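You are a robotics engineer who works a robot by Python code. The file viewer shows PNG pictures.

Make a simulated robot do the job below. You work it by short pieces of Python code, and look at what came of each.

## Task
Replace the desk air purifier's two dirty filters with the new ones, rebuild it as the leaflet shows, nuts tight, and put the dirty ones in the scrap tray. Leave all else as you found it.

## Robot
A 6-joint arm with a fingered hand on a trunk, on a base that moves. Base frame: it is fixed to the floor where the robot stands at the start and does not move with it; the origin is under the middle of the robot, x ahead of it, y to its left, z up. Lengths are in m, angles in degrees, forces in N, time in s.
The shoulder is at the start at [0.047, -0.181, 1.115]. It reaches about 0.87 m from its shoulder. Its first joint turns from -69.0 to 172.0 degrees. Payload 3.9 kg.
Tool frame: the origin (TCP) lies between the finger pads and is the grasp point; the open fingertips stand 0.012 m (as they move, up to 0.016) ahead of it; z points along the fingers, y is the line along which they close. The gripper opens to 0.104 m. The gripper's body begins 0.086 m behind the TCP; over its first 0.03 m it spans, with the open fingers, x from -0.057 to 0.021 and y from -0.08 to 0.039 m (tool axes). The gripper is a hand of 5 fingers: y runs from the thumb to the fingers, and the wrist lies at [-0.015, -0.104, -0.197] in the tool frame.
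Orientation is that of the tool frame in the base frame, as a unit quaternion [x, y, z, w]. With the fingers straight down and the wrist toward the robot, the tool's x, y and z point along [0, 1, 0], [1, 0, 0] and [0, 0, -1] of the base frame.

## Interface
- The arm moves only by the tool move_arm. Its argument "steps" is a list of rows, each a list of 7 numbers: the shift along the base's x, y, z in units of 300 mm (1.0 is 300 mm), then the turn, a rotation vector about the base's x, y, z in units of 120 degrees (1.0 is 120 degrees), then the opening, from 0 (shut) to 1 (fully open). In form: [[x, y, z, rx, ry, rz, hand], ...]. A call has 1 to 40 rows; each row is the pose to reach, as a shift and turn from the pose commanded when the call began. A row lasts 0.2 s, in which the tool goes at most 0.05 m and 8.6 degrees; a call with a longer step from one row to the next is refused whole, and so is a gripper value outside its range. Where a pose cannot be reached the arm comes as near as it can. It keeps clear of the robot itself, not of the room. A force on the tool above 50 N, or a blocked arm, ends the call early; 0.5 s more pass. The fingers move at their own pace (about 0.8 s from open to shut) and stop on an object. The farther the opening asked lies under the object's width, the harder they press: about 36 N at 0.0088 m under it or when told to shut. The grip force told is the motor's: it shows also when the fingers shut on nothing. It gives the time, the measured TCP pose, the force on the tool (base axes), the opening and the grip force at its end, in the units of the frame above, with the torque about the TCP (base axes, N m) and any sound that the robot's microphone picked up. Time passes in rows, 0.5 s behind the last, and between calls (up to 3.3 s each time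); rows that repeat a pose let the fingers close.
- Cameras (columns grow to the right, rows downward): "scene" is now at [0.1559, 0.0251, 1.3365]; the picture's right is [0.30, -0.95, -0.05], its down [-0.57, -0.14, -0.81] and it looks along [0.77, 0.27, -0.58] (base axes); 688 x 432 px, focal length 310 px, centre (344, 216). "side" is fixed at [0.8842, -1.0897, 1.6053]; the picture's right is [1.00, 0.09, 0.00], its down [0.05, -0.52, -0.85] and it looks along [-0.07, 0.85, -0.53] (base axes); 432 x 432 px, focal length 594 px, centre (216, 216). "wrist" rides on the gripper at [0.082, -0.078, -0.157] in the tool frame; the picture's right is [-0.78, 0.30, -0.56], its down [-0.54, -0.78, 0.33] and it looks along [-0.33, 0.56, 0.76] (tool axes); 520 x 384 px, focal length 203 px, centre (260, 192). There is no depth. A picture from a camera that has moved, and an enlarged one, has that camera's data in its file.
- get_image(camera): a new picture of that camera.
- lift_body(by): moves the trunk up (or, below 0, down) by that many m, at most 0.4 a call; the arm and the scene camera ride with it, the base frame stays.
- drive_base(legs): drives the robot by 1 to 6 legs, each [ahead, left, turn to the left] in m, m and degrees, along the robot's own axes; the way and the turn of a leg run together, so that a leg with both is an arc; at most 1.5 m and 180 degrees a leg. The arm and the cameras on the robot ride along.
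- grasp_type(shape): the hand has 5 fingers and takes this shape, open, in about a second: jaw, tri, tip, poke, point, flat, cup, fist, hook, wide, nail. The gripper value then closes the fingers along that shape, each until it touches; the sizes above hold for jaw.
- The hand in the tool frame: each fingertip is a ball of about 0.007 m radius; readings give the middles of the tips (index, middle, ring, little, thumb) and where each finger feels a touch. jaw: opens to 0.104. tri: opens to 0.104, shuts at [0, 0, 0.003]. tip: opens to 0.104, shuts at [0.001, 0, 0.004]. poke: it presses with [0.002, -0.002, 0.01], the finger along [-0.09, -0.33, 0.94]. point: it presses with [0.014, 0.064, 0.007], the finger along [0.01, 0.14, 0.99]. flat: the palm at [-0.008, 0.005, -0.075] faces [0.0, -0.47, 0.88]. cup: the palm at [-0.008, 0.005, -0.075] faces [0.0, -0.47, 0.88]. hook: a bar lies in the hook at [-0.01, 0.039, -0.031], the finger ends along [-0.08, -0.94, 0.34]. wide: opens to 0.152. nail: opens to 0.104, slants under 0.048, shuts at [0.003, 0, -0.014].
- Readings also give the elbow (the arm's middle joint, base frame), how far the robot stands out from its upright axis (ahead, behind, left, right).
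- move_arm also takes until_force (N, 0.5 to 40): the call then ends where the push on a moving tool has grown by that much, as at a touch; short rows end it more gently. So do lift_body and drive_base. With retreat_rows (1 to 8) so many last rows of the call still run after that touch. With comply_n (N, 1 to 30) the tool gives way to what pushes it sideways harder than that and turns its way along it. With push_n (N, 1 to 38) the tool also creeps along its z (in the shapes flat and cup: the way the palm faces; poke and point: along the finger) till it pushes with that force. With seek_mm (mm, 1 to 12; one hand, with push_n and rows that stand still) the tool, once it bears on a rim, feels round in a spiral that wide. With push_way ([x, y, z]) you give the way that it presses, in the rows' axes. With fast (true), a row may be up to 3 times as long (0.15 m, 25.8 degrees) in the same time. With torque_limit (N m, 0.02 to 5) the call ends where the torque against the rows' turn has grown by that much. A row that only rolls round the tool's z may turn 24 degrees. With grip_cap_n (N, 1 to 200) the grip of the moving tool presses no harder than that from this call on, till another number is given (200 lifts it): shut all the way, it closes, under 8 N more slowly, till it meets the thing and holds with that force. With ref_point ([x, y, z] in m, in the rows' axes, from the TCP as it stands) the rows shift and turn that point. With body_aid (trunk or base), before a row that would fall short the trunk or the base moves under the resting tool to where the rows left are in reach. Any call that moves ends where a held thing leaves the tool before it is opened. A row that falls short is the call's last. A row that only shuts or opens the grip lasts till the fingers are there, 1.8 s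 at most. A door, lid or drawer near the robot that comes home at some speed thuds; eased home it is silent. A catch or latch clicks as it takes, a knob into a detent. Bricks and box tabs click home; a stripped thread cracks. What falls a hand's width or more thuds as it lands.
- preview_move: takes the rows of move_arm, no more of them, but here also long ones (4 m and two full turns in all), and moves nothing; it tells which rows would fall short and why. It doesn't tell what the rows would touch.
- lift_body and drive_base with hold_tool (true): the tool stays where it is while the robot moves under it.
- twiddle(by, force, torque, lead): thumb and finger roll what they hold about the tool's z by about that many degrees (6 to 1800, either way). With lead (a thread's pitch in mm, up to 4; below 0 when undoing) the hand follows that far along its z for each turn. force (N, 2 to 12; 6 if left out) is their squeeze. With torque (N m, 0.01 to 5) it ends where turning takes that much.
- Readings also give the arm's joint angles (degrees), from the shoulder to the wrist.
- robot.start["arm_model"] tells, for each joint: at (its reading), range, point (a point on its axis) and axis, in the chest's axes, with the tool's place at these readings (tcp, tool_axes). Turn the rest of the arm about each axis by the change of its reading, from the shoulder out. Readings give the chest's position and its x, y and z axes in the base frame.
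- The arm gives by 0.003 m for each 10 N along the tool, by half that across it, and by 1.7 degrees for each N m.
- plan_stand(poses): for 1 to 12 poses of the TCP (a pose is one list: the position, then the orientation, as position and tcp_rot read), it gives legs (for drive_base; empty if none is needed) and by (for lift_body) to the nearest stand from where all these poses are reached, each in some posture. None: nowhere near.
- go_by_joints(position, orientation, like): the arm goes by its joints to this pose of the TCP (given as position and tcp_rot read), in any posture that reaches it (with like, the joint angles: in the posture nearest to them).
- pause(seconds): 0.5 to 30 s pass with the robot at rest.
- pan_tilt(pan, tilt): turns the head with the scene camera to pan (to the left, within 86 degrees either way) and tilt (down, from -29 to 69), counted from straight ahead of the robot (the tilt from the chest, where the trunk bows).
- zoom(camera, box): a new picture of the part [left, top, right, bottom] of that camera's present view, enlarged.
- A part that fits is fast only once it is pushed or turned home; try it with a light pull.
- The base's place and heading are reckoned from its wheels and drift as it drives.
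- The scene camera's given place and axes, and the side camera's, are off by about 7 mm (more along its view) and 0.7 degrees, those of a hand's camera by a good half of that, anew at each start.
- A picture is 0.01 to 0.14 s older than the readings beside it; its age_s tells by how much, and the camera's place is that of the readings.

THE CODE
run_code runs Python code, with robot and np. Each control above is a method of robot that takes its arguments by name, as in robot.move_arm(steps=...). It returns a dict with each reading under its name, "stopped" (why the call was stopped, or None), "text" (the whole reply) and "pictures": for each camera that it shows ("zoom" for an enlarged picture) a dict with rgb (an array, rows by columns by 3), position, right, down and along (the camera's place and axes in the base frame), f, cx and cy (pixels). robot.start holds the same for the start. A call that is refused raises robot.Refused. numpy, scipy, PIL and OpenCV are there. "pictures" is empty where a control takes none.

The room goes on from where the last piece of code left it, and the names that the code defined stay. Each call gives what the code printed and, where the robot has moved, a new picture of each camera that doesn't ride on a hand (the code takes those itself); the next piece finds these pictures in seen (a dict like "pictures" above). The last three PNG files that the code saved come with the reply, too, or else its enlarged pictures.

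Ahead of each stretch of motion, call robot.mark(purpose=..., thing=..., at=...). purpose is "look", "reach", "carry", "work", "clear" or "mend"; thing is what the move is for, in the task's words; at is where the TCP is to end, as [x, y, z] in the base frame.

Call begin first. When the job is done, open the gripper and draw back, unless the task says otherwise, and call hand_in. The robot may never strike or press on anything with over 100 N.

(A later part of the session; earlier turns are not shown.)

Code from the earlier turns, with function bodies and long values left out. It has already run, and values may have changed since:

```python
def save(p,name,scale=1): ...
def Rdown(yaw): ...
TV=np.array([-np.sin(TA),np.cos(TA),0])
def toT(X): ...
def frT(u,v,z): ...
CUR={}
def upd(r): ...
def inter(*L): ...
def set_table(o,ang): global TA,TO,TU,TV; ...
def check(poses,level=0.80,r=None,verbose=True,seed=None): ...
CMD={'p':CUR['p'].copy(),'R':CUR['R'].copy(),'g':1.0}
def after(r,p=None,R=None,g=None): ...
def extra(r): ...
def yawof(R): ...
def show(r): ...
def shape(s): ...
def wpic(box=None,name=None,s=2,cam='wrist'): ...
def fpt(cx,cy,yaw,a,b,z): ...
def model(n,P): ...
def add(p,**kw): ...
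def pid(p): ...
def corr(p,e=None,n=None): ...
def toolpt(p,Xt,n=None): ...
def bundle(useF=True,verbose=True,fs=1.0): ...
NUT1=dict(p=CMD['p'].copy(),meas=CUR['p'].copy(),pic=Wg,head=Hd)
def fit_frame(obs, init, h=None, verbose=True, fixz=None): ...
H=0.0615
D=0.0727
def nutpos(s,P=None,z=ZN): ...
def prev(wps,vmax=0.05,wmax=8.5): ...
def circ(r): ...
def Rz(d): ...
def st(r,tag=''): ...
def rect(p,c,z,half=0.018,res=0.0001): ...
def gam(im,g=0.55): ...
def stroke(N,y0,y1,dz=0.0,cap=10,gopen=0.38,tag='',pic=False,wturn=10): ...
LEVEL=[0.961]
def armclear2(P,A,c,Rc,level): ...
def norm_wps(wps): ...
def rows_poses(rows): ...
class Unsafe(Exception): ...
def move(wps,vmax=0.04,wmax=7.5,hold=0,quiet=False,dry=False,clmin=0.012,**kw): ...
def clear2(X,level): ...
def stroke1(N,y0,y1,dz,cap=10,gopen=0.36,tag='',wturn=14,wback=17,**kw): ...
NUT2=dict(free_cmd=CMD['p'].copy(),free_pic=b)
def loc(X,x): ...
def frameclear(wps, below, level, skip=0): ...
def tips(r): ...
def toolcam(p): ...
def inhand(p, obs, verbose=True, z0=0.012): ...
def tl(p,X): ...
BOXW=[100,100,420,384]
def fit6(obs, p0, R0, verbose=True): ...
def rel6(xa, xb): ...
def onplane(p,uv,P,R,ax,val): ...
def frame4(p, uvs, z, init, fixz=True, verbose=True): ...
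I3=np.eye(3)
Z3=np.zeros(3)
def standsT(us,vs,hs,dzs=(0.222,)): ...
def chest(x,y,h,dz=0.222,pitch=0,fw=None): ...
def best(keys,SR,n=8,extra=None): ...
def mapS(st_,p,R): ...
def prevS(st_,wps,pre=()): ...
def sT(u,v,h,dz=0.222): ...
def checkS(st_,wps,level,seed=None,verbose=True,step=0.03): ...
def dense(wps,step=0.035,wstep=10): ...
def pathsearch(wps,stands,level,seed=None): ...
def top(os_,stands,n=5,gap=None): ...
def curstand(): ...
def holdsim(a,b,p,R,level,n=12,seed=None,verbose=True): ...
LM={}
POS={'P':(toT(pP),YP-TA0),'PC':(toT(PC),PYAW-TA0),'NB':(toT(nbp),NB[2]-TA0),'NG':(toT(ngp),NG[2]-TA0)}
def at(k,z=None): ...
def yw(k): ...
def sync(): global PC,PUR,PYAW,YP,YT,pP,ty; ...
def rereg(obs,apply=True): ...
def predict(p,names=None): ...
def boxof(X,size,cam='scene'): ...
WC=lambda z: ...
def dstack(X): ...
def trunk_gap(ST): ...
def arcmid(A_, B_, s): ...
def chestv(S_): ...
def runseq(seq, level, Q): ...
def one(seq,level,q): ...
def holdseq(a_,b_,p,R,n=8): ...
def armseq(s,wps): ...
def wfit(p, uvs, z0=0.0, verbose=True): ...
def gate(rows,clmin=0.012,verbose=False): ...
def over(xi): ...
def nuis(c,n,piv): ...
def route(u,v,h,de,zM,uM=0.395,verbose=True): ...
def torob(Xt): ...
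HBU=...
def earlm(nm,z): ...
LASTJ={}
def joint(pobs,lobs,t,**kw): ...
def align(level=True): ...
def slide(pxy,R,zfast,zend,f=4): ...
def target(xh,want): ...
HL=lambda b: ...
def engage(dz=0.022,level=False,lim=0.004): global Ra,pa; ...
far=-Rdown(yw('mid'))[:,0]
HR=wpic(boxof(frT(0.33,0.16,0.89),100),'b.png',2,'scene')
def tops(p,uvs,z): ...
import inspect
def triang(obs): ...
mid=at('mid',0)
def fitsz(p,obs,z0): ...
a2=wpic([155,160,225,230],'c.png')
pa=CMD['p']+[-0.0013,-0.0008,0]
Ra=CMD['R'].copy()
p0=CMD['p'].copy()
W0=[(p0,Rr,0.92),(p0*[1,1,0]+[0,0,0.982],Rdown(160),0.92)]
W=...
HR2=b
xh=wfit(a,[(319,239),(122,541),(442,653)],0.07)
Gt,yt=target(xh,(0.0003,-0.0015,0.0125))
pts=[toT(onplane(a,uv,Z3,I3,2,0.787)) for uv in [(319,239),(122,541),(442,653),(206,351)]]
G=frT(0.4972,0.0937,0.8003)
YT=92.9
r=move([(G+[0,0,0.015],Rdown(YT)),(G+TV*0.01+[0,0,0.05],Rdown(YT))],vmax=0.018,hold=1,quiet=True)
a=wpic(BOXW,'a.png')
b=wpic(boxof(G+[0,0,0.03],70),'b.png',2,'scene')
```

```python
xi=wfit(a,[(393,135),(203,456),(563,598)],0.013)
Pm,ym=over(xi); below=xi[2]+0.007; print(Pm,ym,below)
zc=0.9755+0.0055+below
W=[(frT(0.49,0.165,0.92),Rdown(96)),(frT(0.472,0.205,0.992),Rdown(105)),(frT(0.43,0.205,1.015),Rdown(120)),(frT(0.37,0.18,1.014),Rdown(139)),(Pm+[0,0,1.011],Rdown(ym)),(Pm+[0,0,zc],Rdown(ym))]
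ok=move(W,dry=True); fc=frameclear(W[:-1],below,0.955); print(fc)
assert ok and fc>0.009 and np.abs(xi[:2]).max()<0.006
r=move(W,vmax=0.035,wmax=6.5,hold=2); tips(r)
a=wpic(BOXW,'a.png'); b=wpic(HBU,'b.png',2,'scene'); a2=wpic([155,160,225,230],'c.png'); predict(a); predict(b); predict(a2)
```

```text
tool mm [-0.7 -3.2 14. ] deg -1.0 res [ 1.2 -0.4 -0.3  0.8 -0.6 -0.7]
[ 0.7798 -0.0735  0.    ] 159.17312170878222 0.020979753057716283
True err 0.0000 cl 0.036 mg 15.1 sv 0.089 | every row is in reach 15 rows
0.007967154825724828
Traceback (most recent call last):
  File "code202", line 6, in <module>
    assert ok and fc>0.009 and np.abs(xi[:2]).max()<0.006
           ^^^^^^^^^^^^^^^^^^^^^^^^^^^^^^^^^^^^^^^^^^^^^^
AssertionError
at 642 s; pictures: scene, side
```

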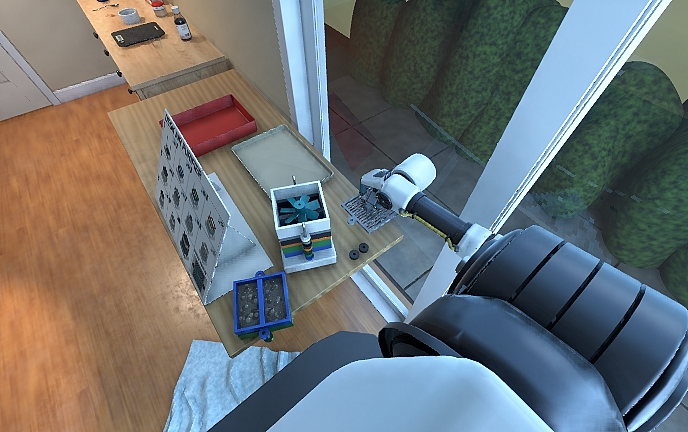

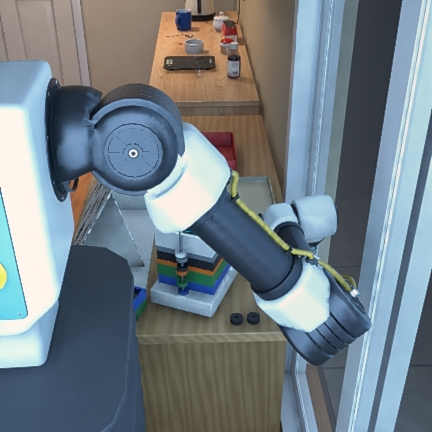

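```python
W=[(frT(0.497,0.165,0.92),Rdown(95)),(frT(0.486,0.205,0.992),Rdown(103)),(frT(0.44,0.208,1.017),Rdown(118)),(frT(0.37,0.18,1.015),Rdown(139)),(Pm+[0,0,1.011],Rdown(ym)),(Pm+[0,0,zc],Rdown(ym))]
ok=move(W,dry=True); fc=frameclear(W[:-1],below,0.955); print(fc)
assert ok and fc>0.011
r=move(W,vmax=0.035,wmax=6.5,hold=2); tips(r)
a=wpic(BOXW,'a.png'); b=wpic(HBU,'b.png',2,'scene'); a2=wpic([155,160,225,230],'c.png'); predict(a); predict(b); predict(a2)
```

```text
True err 0.0000 cl 0.032 mg 15.1 sv 0.088 | every row is in reach 15 rows
0.01509651259796963
t 646.7 p [ 0.7804 -0.0731  1.002 ] yaw 159.2 z-axis [-0.002 -0.001 -1.   ] F [-0.3, -0.4, -0.2] T [0.02, 0.0, -0.05] w 0.0083 gf 14.2 q [20.3, 26.7, 0.0, 105.7, 60.4, -99.3, -43.3]
    mean force: [-0.05, 0.24, -0.65]
    fingertips: [[0.0095, 0.0087, 0.0035], [-0.0095, 0.0095, 0.0039], [-0.0247, -0.0042, -0.0658], [-0.0372, -0.0062, -0.07], [-0.0003, -0.0144, 0.0033]]
    touch: [[0.0097, 0.004, 0.0044], [-0.0086, 0.0039, 0.0031], -, -, [0.0002, -0.01, 0.0031]]
    joints allow a turn about the tool's z of: [100.0, -20.0]
   tips [[0.0095, 0.0087, 0.0035], [-0.0095, 0.0095, 0.0039], [-0.0247, -0.0042, -0.0658], [-0.0003, -0.0144, 0.0033]] ['touch: [[0.0097, 0.004, 0.0044], [-0.0086, 0.0039, 0.0031], -, -, [0.0002, -0.01, 0.0031]]'] F [-0.05, 0.24, -0.65] w 0.0083 gf 14.2 p [ 0.7804 -0.0731  1.002 ]
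{'foot_near': (308, 249), 'foot_far': (698, 324), 'nut1': (33, 590), 'nut2': (15, 682), 'rod_near': (274, 261), 'foot_front': (337, 42), 'rod_far': (595, 436), 'foot_rf': (432, 455), 'foot_rn': (210, 352), 'thr_near': (265, 273), 'thr_far': (575, 438), 'ear_blue': (212, 349), 'ear_green': (218, 341), 'top_nl': (362, 172), 'top_nr': (186, 455), 'top_fr': (504, 584), 'top_fl': (575, 311), 'ear_black': (231, 323), 'rod_near_h': (274, 261)}
{'foot_far': (11, 141), 'nut1': (1110, 786), 'nut2': (1185, 731), 'leaf_top': (141, 485), 'rod_near': (711, 541), 'rod_far': (633, 169), 'foot_rf': (686, 464), 'foot_rn': (758, 807), 'thr_near': (716, 568), 'thr_far': (638, 199), 'ear_blue': (756, 796), 'ear_green': (750, 764), 'top_nl': (493, 598), 'top_nr': (915, 516), 'top_fr': (836, 208), 'top_fl': (450, 276), 'ear_black': (739, 701), 'rod_near_h': (711, 541)}
{'foot_near': (430, 352), 'rod_near': (290, 402), 'thr_near': (255, 452), 'ear_blue': (41, 760), 'ear_green': (64, 726), 'top_nl': (648, 41), 'ear_black': (116, 652), 'rod_near_h': (290, 402)}
at 647 s; pictures: scene, side, a.png, b.png, c.png
```

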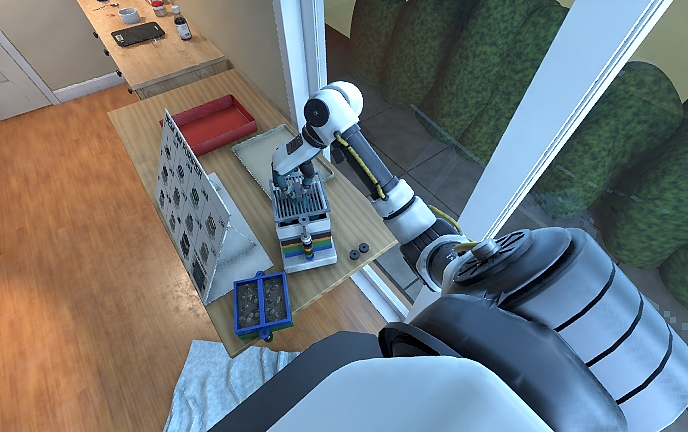

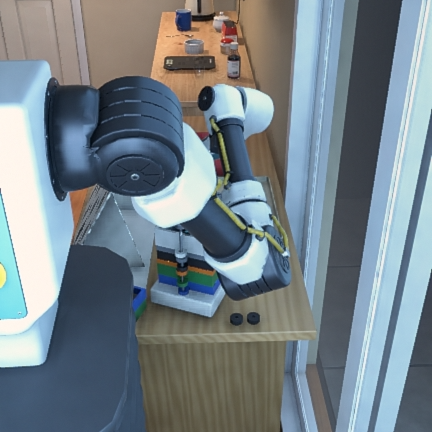

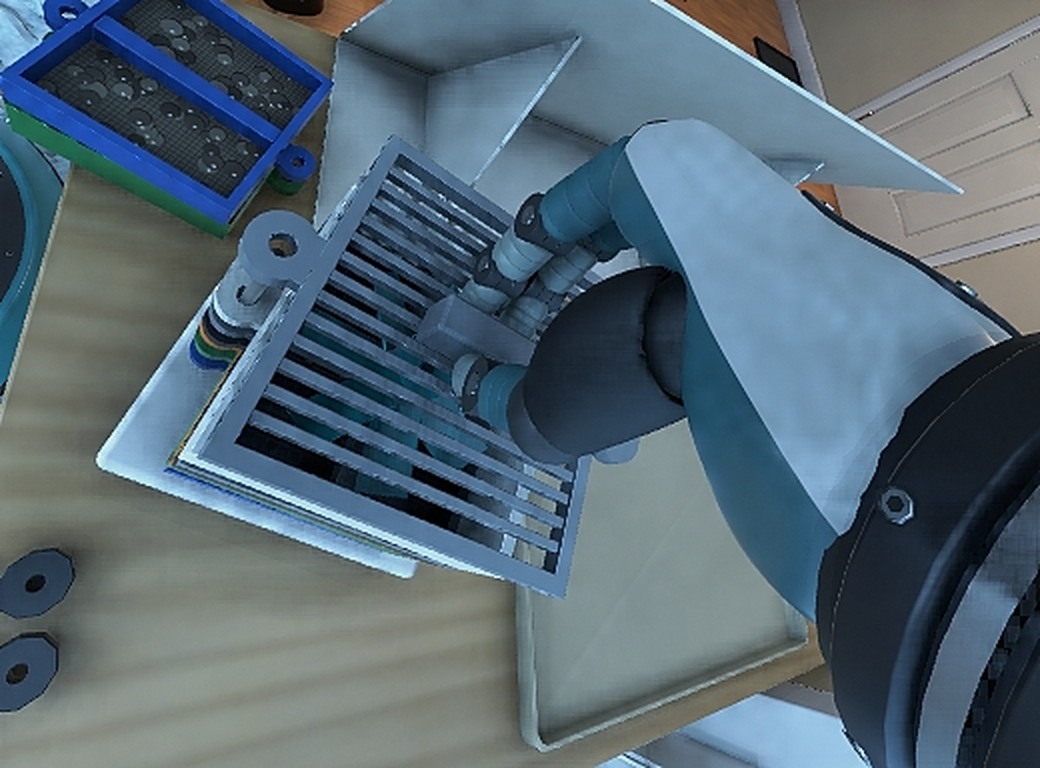

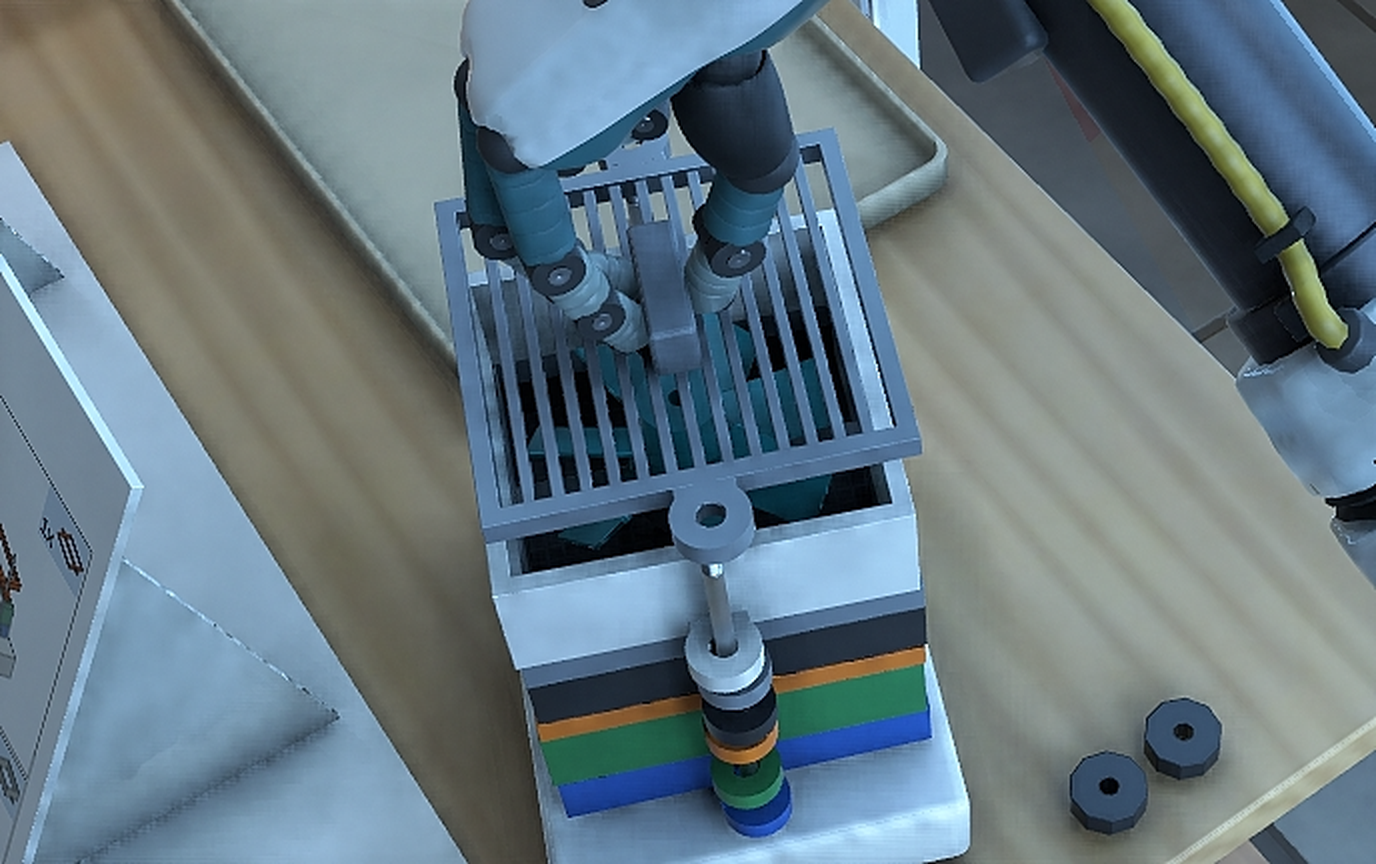

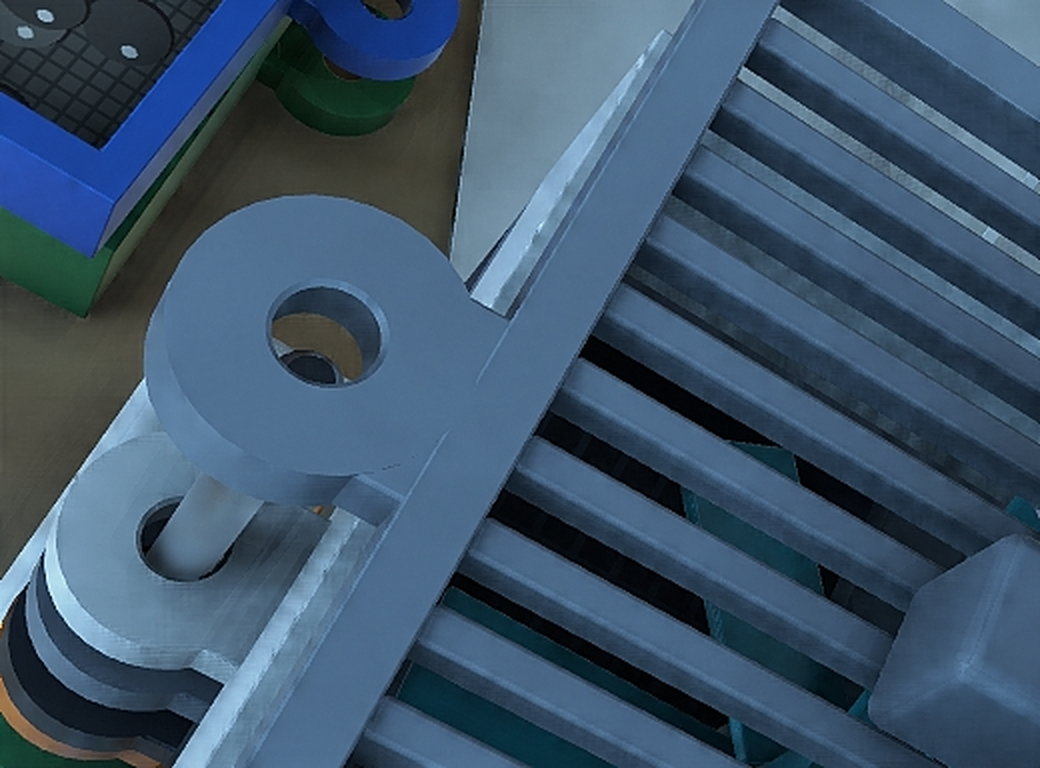

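```python
t=0.007; LM.pop('rod_near_h',None)
PO=[(b,(H,H,0),(483,529)),(b,(H,-H,0),(920,437)),(b,(-H,-H,0),(834,128)),(b,(-H,H,0),(434,203)),(b,(H,H,t),(486,543)),(b,(H,-H,t),(921,454)),(b,(D,0,0.0),(711,514)),
    (a,(H,H,0),(393,135)),(a,(H,-H,0),(203,456)),(a,(-H,-H,0),(563,598)),(a2,(D,0,0.0),(327,334))]
LO=[(a,'top_nr',(188,452)),(a,'nut1',(35,583)),(a,'nut2',(17,672)),(a2,'rod_near',(307,379)),(a2,'top_nl',(660,31)),
    (b,'nut1',(1109,786)),(b,'nut2',(1184,732)),(b,'top_nl',(494,598)),(b,'top_nr',(915,516)),(b,'top_fr',(836,209))]
LO+=[(HR2,'rod_far',(629,171)),(HR2,'rod_near',(706,543)),(HR,'rod_far',(564,127)),(HR,'rod_near',(650,536))][2:]
joint(PO,LO,t,z0=0.013)
b2=wpic([288,205,323,240],'b.png',2,'scene'); b3=wpic([282,160,317,195],'a.png',2,'scene'); c=wpic([150,190,230,270],'c.png',2,'side')
```

```text
res [[-0.7, -0.3], [0.3, 0.5], [-0.8, -0.1], [-0.1, 0.1], [0.6, -0.1], [0.4, -1.0], [-0.1, 0.5], [0.1, -0.1], [-1.2, -0.5], [-0.2, 0.0], [0.4, 0.5], [1.5, -2.3], [0.2, -0.1], [-0.0, 1.4], [-0.6, 1.9], [0.2, -1.2], [0.1, 0.3], [0.1, -0.3], [-0.7, 0.2], [-0.9, 0.6], [-0.2, -0.1], [1.1, -0.1], [1.0, -0.2]]
in hand mm [ 0.1 -3.9 12.7] deg [ 1.1 -0.1 -1.1] world tilt [ 0.9 -0.4]
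rod-hole near [-1.   1.2 -6.8] far [-1.   0.4 -6.8] shift [-1.   0.8 -6.8] yaw -0.14
at 647 s; pictures: b.png, a.png, c.png
```

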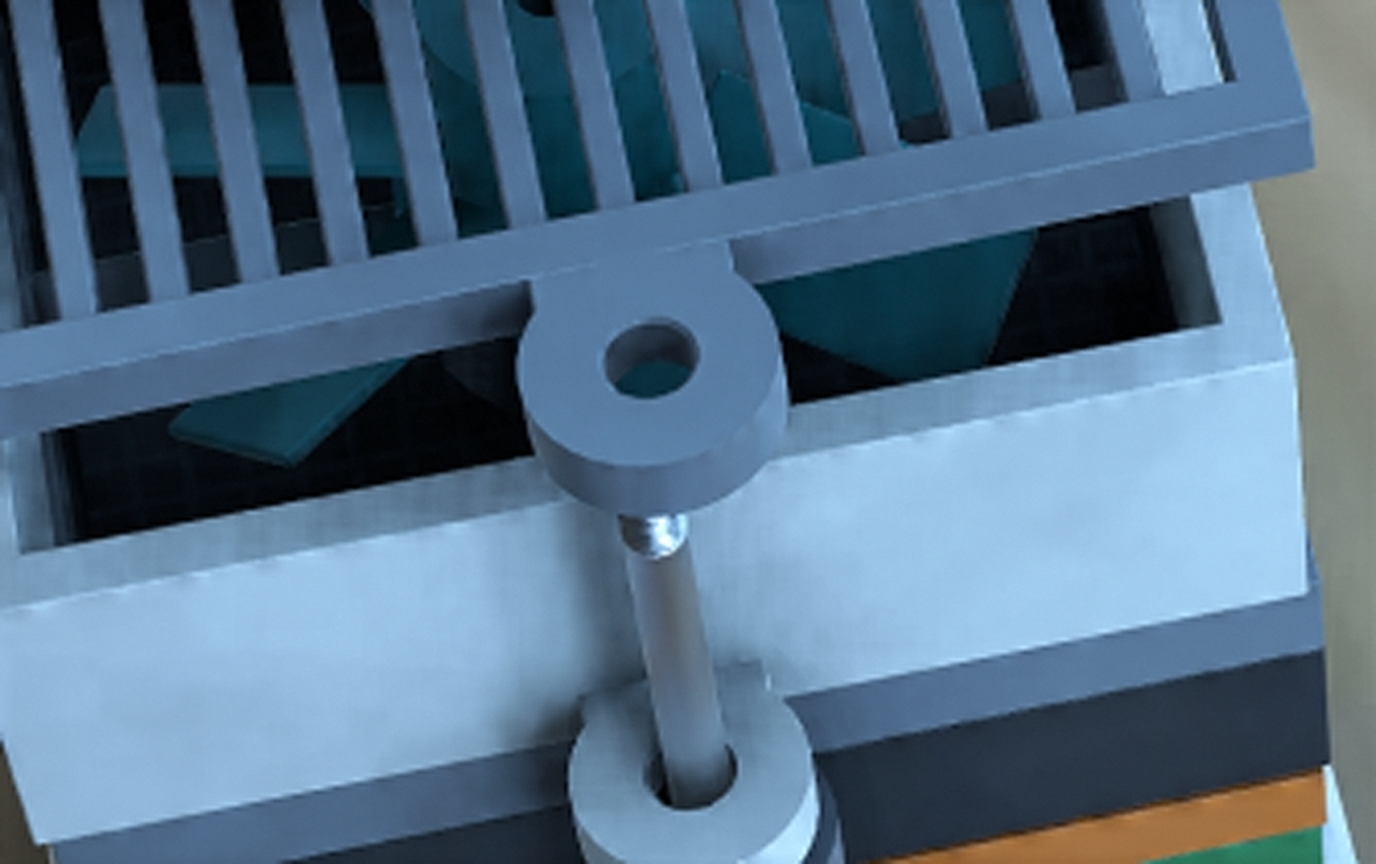

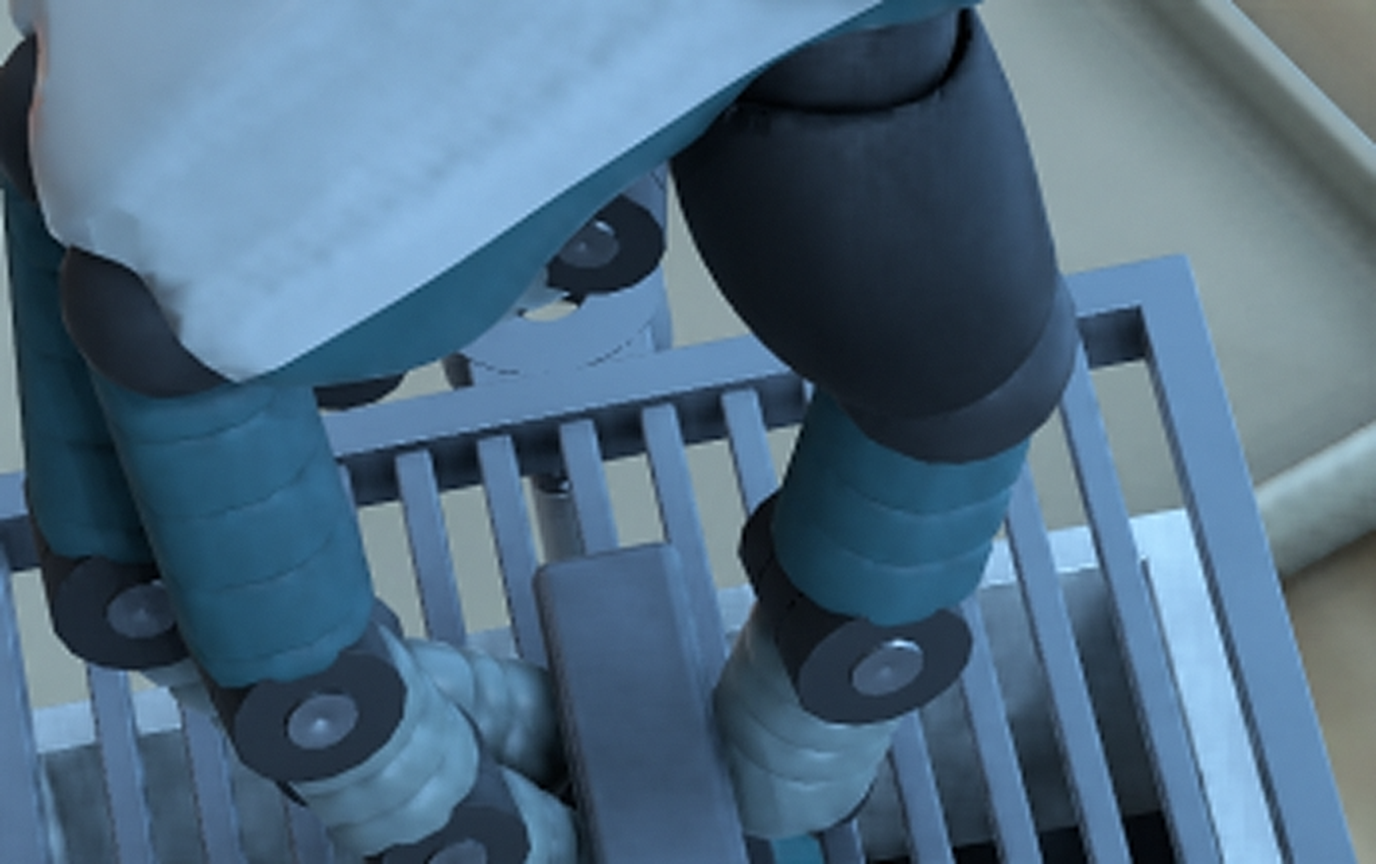

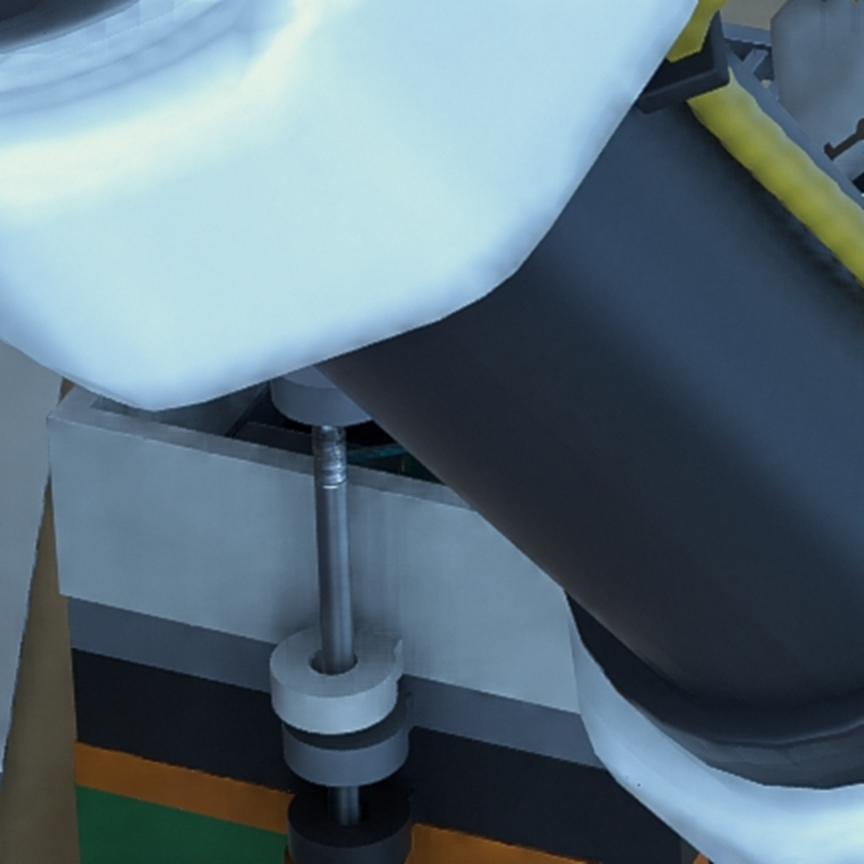

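```python
lat=np.array([far[1],-far[0],0]); LASTJ['d']=-0.0019*lat+0.0006*far+[0,0,LASTJ['d'][2]]; LASTJ['dyaw']=0.0
r=engage(dz=0.020)
if not r['stopped']:
    r=move([(pa*[1,1,0]+[0,0,0.969],Ra)],vmax=0.003,until_force=3.5); tips(r)
a=wpic(BOXW,'a.png'); b=wpic(HBU,'b.png',2,'scene'); c=wpic([150,200,230,280],'c.png',2,'side')
```

```text
to [ 0.7782 -0.0723  1.002 ] 159.17312170878222 [ 0.  0. -1.]
t 650.0 p [ 0.7786 -0.072   0.983 ] yaw 159.2 z-axis [-0.002 -0.001 -1.   ] F [-0.1, 0.4, -0.8] T [0.02, -0.04, -0.01] w 0.0083 gf 13.7 q [19.3, 25.1, 0.0, 103.7, 58.4, -97.7, -45.8]
    mean force: [0.02, 0.1, -0.47]
    fingertips: [[0.0095, 0.0087, 0.0035], [-0.0095, 0.0095, 0.0039], [-0.0247, -0.0042, -0.0658], [-0.0372, -0.0062, -0.07], [-0.0003, -0.0144, 0.0033]]
    touch: [[0.009, 0.0033, 0.0046], [-0.0091, 0.0041, 0.0039], -, -, [-0.0005, -0.0102, 0.0027]]
    joints allow a turn about the tool's z of: [100.0, -30.0]
   tips [[0.0095, 0.0087, 0.0035], [-0.0095, 0.0095, 0.0039], [-0.0247, -0.0042, -0.0658], [-0.0003, -0.0144, 0.0033]] ['touch: [[0.009, 0.0033, 0.0046], [-0.0091, 0.0041, 0.0039], -, -, [-0.0005, -0.0102, 0.0027]]'] F [0.02, 0.1, -0.47] w 0.0083 gf 13.7 p [ 0.7786 -0.072   0.983 ]
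t 651.6 p [ 0.7782 -0.0727  0.9746] yaw 159.2 z-axis [-0.002 -0.001 -1.   ] F [0.3, 0.1, 0.1] T [0.03, 0.02, 0.03] w 0.0083 gf 14.1 q [18.8, 24.9, 0.0, 102.9, 58.0, -96.9, -46.8]
    fingertips: [[0.0095, 0.0087, 0.0035], [-0.0095, 0.0095, 0.0039], [-0.0247, -0.0042, -0.0658], [-0.0372, -0.0062, -0.07], [-0.0003, -0.0144, 0.0033]]
    touch: [[0.0084, 0.004, 0.0039], [-0.0097, 0.0038, 0.0043], -, -, [0.0, -0.0095, 0.0023]]
    joints allow a turn about the tool's z of: [110.0, -30.0]
    stopped in row 5: the force on the tool changed by as much as was asked; the commanded pose now lies on the row's line, as far along as the tool got
   tips [[0.0095, 0.0087, 0.0035], [-0.0095, 0.0095, 0.0039], [-0.0247, -0.0042, -0.0658], [-0.0003, -0.0144, 0.0033]] ['touch: [[0.0084, 0.004, 0.0039], [-0.0097, 0.0038, 0.0043], -, -, [0.0, -0.0095, 0.0023]]'] F [0.3, 0.1, 0.1] w 0.0083 gf 14.1 p [ 0.7782 -0.0727  0.9746]
at 652 s; pictures: scene, side, a.png, b.png, c.png
```

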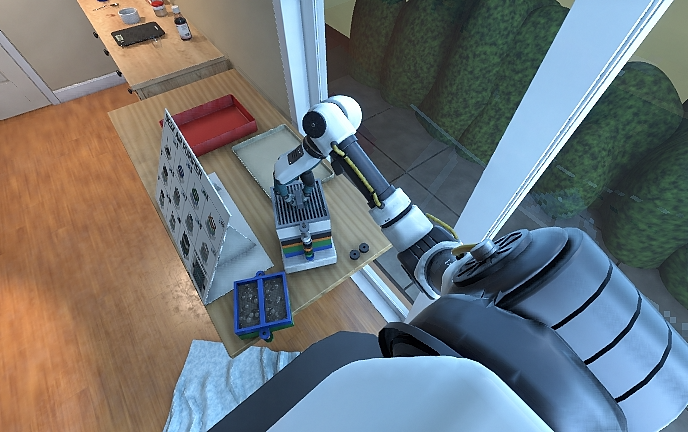

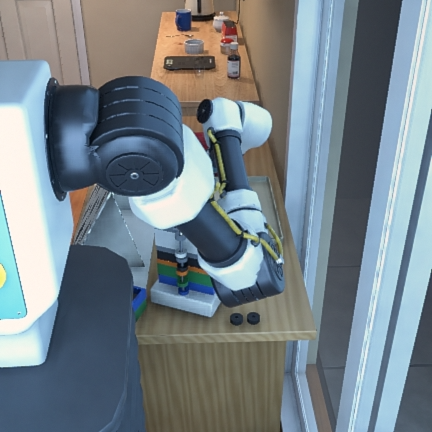

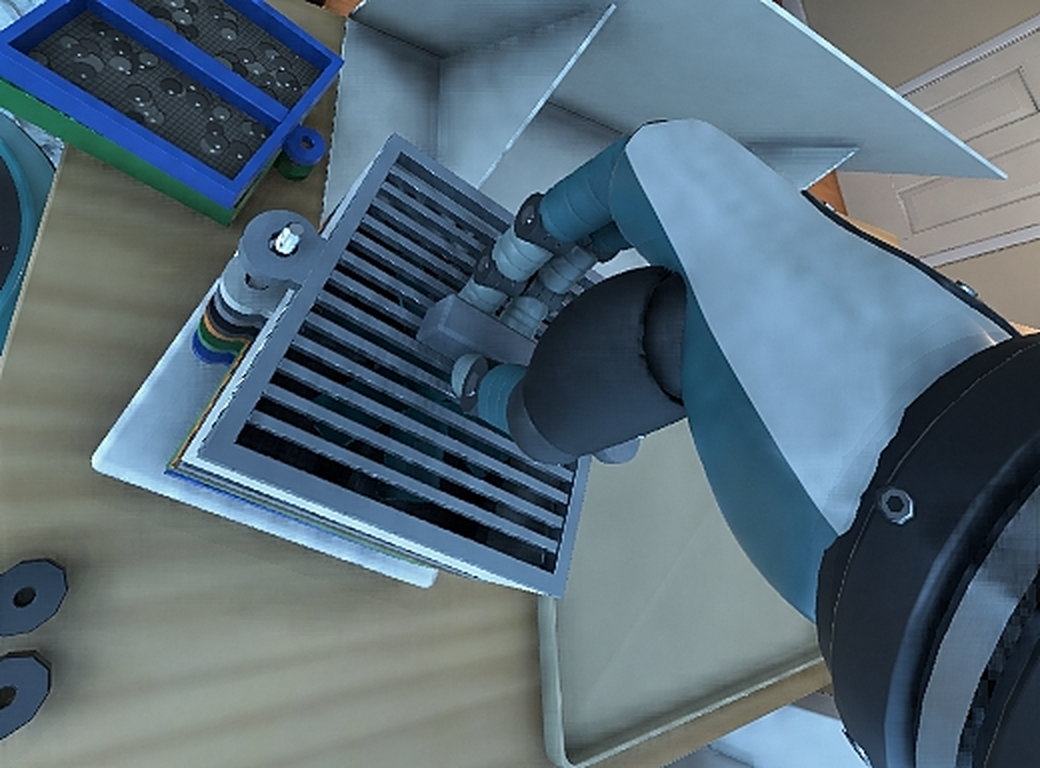

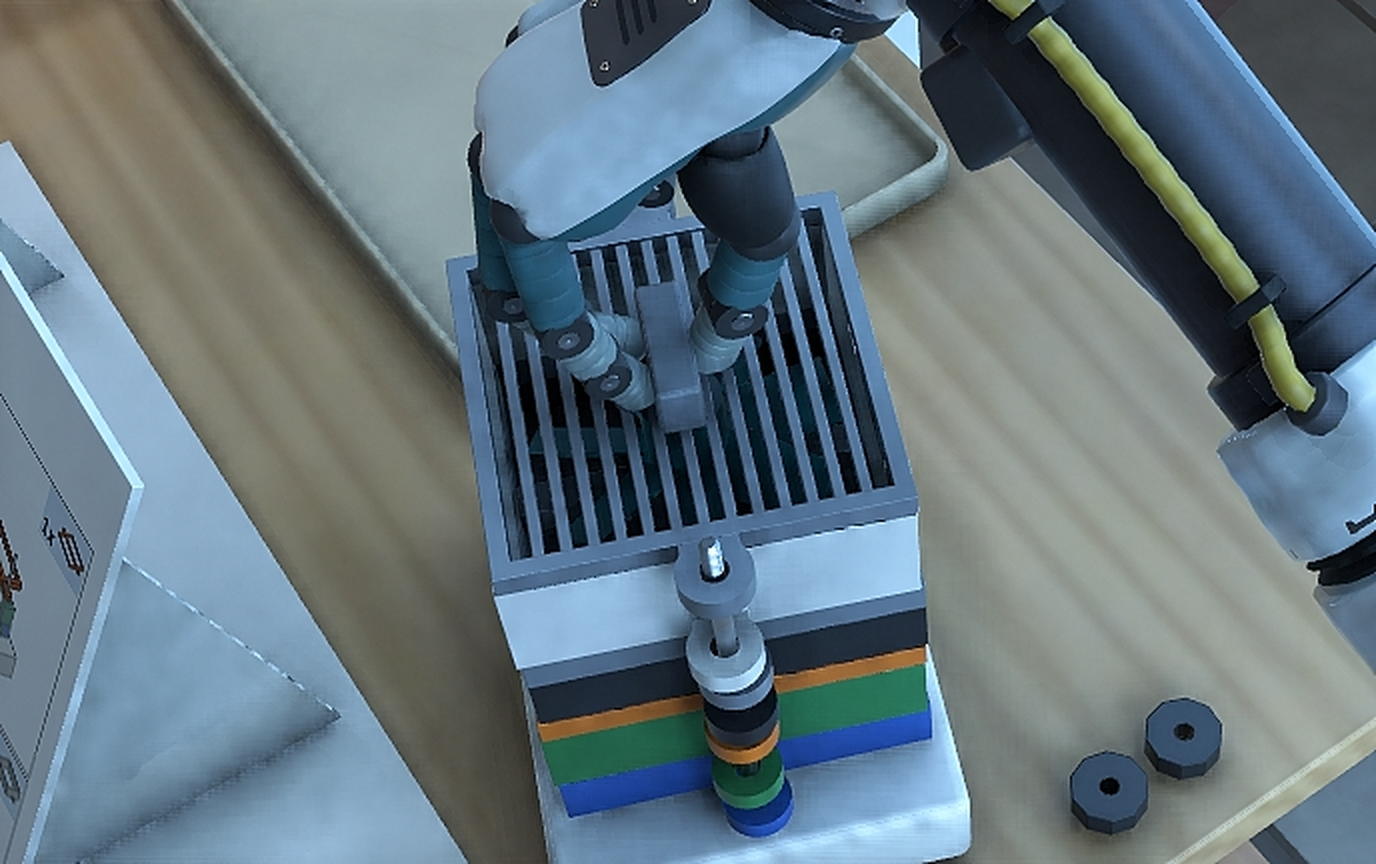

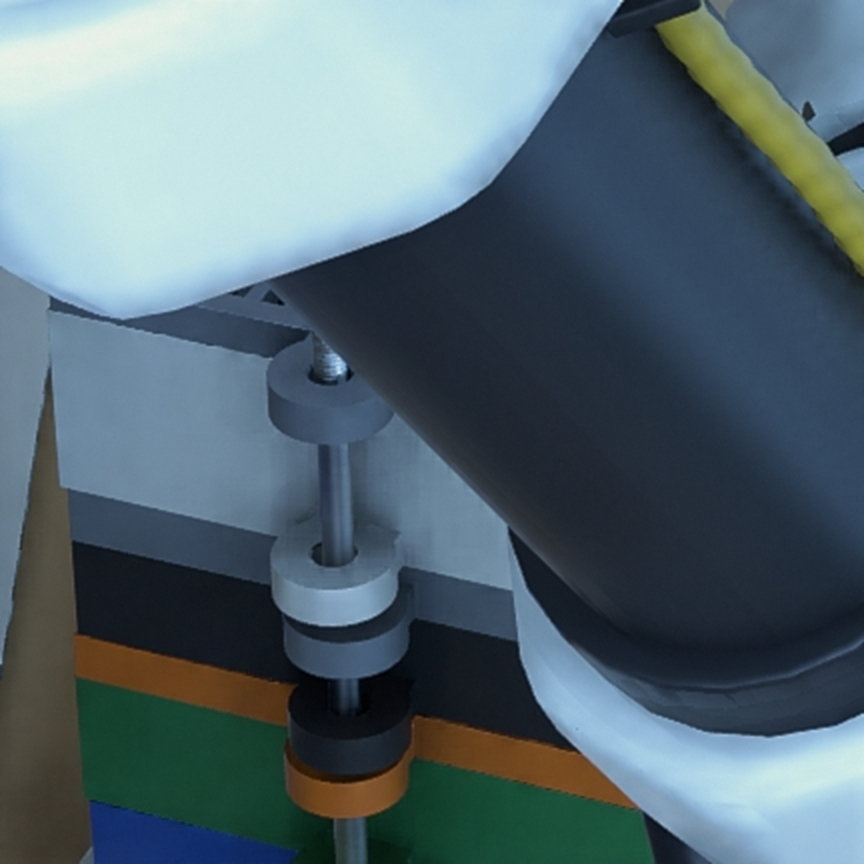

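```python
print(NUT1,NUT2); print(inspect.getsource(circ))
print(at('mid',0),CUR['p']+CUR['R']@np.array([0.0001,-0.0039,0]))
for nm,ua,ub in (('nut1',(25,597),(1109,786)),('nut2',(6,695),(1184,732))):
    print(nm,toT(onplane(a,ua,Z3,I3,2,0.7945)).round(4),toT(onplane(b,ub,Z3,I3,2,0.7945)).round(4),POS[nm])
print(frT(*LM['rod_near']),frT(*LM['rod_far']))
LEVEL[0]=0.962
for nm,rg in (('rod_near',range(70,200,10)),('rod_far',range(30,200,10))):
    N=frT(*LM[nm])+[0,0,0.003]; sd=None
    print(nm); check([(N,y) for y in [160]+[y for y in rg if y>160]],LEVEL[0]); check([(N,y) for y in sorted([y for y in rg if y<160],reverse=True)],LEVEL[0])
```

```text
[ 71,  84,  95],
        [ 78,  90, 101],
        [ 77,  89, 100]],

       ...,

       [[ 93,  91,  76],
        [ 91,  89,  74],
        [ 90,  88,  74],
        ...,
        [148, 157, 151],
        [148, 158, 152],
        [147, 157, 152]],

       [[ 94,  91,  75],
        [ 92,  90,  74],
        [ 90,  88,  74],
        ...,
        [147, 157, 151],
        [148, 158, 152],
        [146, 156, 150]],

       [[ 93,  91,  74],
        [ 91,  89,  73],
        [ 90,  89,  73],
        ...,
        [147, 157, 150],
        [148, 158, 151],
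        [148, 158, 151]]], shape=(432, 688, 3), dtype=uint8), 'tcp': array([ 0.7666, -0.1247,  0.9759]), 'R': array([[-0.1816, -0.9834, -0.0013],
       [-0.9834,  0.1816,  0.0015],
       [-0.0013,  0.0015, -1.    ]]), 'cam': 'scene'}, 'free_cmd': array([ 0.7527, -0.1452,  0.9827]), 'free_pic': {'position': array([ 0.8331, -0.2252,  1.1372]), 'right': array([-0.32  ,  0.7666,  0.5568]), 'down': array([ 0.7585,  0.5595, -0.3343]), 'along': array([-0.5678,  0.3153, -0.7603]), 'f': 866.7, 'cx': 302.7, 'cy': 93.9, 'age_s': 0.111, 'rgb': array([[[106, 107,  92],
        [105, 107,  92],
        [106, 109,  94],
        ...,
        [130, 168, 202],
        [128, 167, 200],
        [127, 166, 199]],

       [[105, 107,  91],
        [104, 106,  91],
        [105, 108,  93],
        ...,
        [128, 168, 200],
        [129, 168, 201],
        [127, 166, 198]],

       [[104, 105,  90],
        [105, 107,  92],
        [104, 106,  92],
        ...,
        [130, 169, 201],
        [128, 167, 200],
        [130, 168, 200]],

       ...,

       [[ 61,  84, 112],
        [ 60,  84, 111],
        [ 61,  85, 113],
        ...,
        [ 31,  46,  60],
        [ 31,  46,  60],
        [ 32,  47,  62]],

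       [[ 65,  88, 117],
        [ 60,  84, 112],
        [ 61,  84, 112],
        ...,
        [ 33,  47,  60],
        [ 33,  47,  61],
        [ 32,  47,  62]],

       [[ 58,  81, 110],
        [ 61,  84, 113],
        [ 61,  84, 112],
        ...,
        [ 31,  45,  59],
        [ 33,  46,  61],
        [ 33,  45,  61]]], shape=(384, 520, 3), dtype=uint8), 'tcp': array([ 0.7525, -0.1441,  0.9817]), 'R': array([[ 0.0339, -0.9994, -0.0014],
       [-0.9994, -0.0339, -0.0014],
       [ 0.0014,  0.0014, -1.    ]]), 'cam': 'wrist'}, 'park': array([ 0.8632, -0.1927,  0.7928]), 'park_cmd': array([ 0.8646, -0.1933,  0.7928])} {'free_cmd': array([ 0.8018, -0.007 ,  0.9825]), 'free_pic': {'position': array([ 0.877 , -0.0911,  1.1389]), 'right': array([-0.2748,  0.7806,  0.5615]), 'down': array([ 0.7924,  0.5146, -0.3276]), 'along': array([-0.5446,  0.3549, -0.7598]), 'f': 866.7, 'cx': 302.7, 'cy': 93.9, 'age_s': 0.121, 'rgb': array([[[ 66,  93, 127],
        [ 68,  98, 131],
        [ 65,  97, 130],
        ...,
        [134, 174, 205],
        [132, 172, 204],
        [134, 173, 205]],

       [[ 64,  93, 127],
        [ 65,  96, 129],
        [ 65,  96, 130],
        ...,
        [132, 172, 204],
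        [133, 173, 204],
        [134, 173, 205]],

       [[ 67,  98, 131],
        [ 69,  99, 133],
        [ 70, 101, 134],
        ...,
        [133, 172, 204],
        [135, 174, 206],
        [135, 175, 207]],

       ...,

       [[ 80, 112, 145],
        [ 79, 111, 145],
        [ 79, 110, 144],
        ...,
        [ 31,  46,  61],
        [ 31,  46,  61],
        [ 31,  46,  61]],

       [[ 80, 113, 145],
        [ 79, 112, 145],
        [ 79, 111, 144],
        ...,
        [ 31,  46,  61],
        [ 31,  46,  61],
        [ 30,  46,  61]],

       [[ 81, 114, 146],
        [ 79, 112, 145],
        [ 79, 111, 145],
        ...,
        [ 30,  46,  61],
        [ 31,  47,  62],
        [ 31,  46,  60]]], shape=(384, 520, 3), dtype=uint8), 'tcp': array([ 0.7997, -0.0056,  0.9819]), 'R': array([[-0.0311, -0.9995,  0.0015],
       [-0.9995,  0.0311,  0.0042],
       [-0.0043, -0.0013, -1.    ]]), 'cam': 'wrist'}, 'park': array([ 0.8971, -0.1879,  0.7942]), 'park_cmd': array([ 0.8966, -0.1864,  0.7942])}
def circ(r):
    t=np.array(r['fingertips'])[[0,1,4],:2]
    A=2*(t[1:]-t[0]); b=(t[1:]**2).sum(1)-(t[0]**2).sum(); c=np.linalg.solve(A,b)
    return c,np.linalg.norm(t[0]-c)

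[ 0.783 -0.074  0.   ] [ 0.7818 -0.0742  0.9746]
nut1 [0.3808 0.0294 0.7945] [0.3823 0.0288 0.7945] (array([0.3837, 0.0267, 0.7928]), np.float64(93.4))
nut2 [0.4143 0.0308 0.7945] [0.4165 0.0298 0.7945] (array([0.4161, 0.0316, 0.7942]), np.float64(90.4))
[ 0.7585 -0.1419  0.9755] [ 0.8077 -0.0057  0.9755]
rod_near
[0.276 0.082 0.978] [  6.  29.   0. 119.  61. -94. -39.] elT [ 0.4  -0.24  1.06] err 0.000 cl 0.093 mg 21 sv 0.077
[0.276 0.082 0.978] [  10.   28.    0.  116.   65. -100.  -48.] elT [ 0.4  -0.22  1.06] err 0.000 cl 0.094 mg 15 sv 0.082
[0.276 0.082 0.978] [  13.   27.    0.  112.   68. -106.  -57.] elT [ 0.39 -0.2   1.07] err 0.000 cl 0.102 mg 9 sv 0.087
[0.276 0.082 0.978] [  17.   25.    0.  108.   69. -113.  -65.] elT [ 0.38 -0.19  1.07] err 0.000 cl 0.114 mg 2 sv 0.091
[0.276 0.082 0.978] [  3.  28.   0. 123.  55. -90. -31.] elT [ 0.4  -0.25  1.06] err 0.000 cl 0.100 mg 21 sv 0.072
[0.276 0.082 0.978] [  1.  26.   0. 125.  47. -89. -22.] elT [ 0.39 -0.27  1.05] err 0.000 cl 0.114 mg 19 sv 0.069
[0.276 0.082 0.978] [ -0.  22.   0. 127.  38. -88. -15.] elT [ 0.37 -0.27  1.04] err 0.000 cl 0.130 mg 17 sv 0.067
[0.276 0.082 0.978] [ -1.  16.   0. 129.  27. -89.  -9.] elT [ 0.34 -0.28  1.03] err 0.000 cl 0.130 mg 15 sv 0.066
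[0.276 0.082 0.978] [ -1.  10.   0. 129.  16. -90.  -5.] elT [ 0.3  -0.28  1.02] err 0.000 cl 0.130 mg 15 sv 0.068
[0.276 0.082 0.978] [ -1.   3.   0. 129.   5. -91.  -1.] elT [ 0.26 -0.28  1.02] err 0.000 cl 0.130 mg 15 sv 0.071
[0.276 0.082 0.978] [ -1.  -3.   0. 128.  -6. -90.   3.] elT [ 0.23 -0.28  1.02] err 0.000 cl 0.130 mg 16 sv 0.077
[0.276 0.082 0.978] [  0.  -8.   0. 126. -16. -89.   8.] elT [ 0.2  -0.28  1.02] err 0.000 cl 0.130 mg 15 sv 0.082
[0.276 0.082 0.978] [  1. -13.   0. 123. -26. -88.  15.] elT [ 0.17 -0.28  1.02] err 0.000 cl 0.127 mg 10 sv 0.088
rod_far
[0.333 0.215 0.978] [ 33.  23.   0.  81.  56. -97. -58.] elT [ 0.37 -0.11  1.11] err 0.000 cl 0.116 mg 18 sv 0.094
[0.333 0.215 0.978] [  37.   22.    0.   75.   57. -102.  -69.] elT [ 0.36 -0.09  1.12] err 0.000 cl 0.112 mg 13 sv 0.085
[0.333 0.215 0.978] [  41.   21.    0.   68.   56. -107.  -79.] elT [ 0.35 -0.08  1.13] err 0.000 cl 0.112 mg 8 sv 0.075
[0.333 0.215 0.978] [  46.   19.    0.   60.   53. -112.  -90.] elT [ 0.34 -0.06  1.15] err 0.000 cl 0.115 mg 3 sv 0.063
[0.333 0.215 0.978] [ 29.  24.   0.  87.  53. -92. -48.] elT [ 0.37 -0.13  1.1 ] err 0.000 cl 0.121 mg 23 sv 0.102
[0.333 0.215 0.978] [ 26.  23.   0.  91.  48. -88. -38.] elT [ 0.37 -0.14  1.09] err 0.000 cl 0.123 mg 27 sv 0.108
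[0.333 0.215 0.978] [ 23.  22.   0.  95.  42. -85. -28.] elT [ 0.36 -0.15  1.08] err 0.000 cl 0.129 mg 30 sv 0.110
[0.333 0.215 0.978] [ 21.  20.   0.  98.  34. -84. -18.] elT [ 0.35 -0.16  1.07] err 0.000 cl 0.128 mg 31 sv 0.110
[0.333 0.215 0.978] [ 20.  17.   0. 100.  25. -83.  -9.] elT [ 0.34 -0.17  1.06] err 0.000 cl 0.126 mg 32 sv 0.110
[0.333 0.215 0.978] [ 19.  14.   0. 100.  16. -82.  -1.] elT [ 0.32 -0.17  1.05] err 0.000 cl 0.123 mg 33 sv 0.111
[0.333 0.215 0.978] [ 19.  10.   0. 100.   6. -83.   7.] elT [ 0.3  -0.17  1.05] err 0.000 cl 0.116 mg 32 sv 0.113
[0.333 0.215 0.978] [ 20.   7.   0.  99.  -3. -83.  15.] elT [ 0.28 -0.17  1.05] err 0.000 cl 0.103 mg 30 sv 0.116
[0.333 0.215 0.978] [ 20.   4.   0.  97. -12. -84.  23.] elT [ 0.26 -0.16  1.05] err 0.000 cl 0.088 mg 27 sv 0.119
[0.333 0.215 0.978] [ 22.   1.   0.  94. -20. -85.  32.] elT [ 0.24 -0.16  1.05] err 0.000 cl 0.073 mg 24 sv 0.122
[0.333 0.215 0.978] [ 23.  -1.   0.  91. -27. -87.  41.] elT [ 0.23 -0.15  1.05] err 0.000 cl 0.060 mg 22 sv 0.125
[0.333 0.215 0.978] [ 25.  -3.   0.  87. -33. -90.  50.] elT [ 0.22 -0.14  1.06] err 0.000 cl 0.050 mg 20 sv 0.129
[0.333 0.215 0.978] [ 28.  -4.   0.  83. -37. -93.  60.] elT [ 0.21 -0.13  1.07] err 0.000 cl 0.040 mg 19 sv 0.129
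at 652 s; pictures: none, as the robot has not moved
```

```python
p0=CMD['p'].copy(); Rr=CMD['R'].copy()
N2=frT(0.4158,0.0305,0.7942); YN=94
W0=[(p0,Rr,0.3),(p0+[0,0,0.028],Rr,0.32)]
W=[(frT(0.35,0.165,1.003),Rdown(140),0.34),(frT(0.435,0.17,0.988),Rdown(103),0.38),(frT(0.445,0.11,0.905),Rdown(95),0.42),(frT(0.422,0.042,0.838),Rdown(YN),0.44),(N2+[0,0,0.022],Rdown(YN),0.44)]
move(W0+W+[(N2,Rdown(YN))],dry='v')
save(NUT2['free_pic'],'a.png',2)
```

```text
[0.299 0.15  0.975] [ 19.  25.   0. 102.  58. -97. -47.] elT [ 0.38 -0.18  1.07] err 0.000 cl 0.112 mg 18 sv 0.099
[0.299 0.15  1.003] [ 20.  27.   0. 105.  60. -99. -44.] elT [ 0.39 -0.17  1.08] err 0.000 cl 0.104 mg 16 sv 0.094
[0.316 0.155 1.003] [ 19.  29.   0. 105.  60. -95. -39.] elT [ 0.4  -0.18  1.08] err 0.000 cl 0.090 mg 20 sv 0.092
[0.333 0.16  1.003] [ 18.  32.   0. 105.  59. -91. -34.] elT [ 0.41 -0.19  1.09] err 0.000 cl 0.078 mg 24 sv 0.090
[0.35  0.165 1.003] [ 17.  34.   0. 105.  57. -88. -30.] elT [ 0.42 -0.19  1.09] err 0.000 cl 0.067 mg 27 sv 0.089
[0.367 0.166 1.   ] [ 14.  36.   0. 106.  55. -83. -23.] elT [ 0.43 -0.2   1.09] err 0.000 cl 0.057 mg 32 sv 0.086
[0.384 0.167 0.997] [ 12.  38.   0. 106.  52. -80. -17.] elT [ 0.44 -0.21  1.1 ] err 0.000 cl 0.049 mg 35 sv 0.084
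[0.401 0.168 0.994] [ 11.  39.   0. 107.  49. -77. -10.] elT [ 0.45 -0.22  1.1 ] err 0.000 cl 0.044 mg 37 sv 0.083
[0.418 0.169 0.991] [  9.  40.   0. 106.  45. -75.  -3.] elT [ 0.45 -0.23  1.1 ] err 0.000 cl 0.041 mg 38 sv 0.082
[0.435 0.17  0.988] [  8.  40.   0. 106.  41. -73.   4.] elT [ 0.45 -0.23  1.1 ] err 0.000 cl 0.040 mg 38 sv 0.082
[0.438 0.15  0.96 ] [  2.  41.   0. 107.  38. -68.   7.] elT [ 0.46 -0.26  1.1 ] err 0.000 cl 0.045 mg 37 sv 0.082
[0.442 0.13  0.933] [ -4.  41.   0. 108.  35. -63.  11.] elT [ 0.46 -0.29  1.09] err 0.000 cl 0.047 mg 36 sv 0.084
[0.445 0.11  0.905] [ -9.  40.   0. 107.  31. -59.  14.] elT [ 0.46 -0.31  1.09] err 0.000 cl 0.050 mg 37 sv 0.087
[0.437 0.087 0.883] [-14.  39.   0. 109.  28. -55.  16.] elT [ 0.45 -0.33  1.09] err 0.000 cl 0.055 mg 35 sv 0.090
[0.43  0.065 0.86 ] [-18.  36.   0. 109.  25. -52.  16.] elT [ 0.44 -0.35  1.08] err 0.000 cl 0.064 mg 35 sv 0.094
[0.422 0.042 0.838] [-21.  34.   0. 109.  22. -49.  16.] elT [ 0.43 -0.37  1.08] err 0.000 cl 0.076 mg 35 sv 0.098
[0.416 0.031 0.816] [-22.  30.   0. 107.  20. -46.  14.] elT [ 0.42 -0.38  1.07] err 0.000 cl 0.092 mg 37 sv 0.101
[0.416 0.031 0.794] [-21.  28.   0. 102.  20. -44.  11.] elT [ 0.4  -0.38  1.06] err 0.000 cl 0.103 mg 42 sv 0.098
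True err 0.0000 cl 0.040 mg 16.0 sv 0.082 | every row is in reach 18 rows
at 652 s; pictures: scene, side, a.png
```

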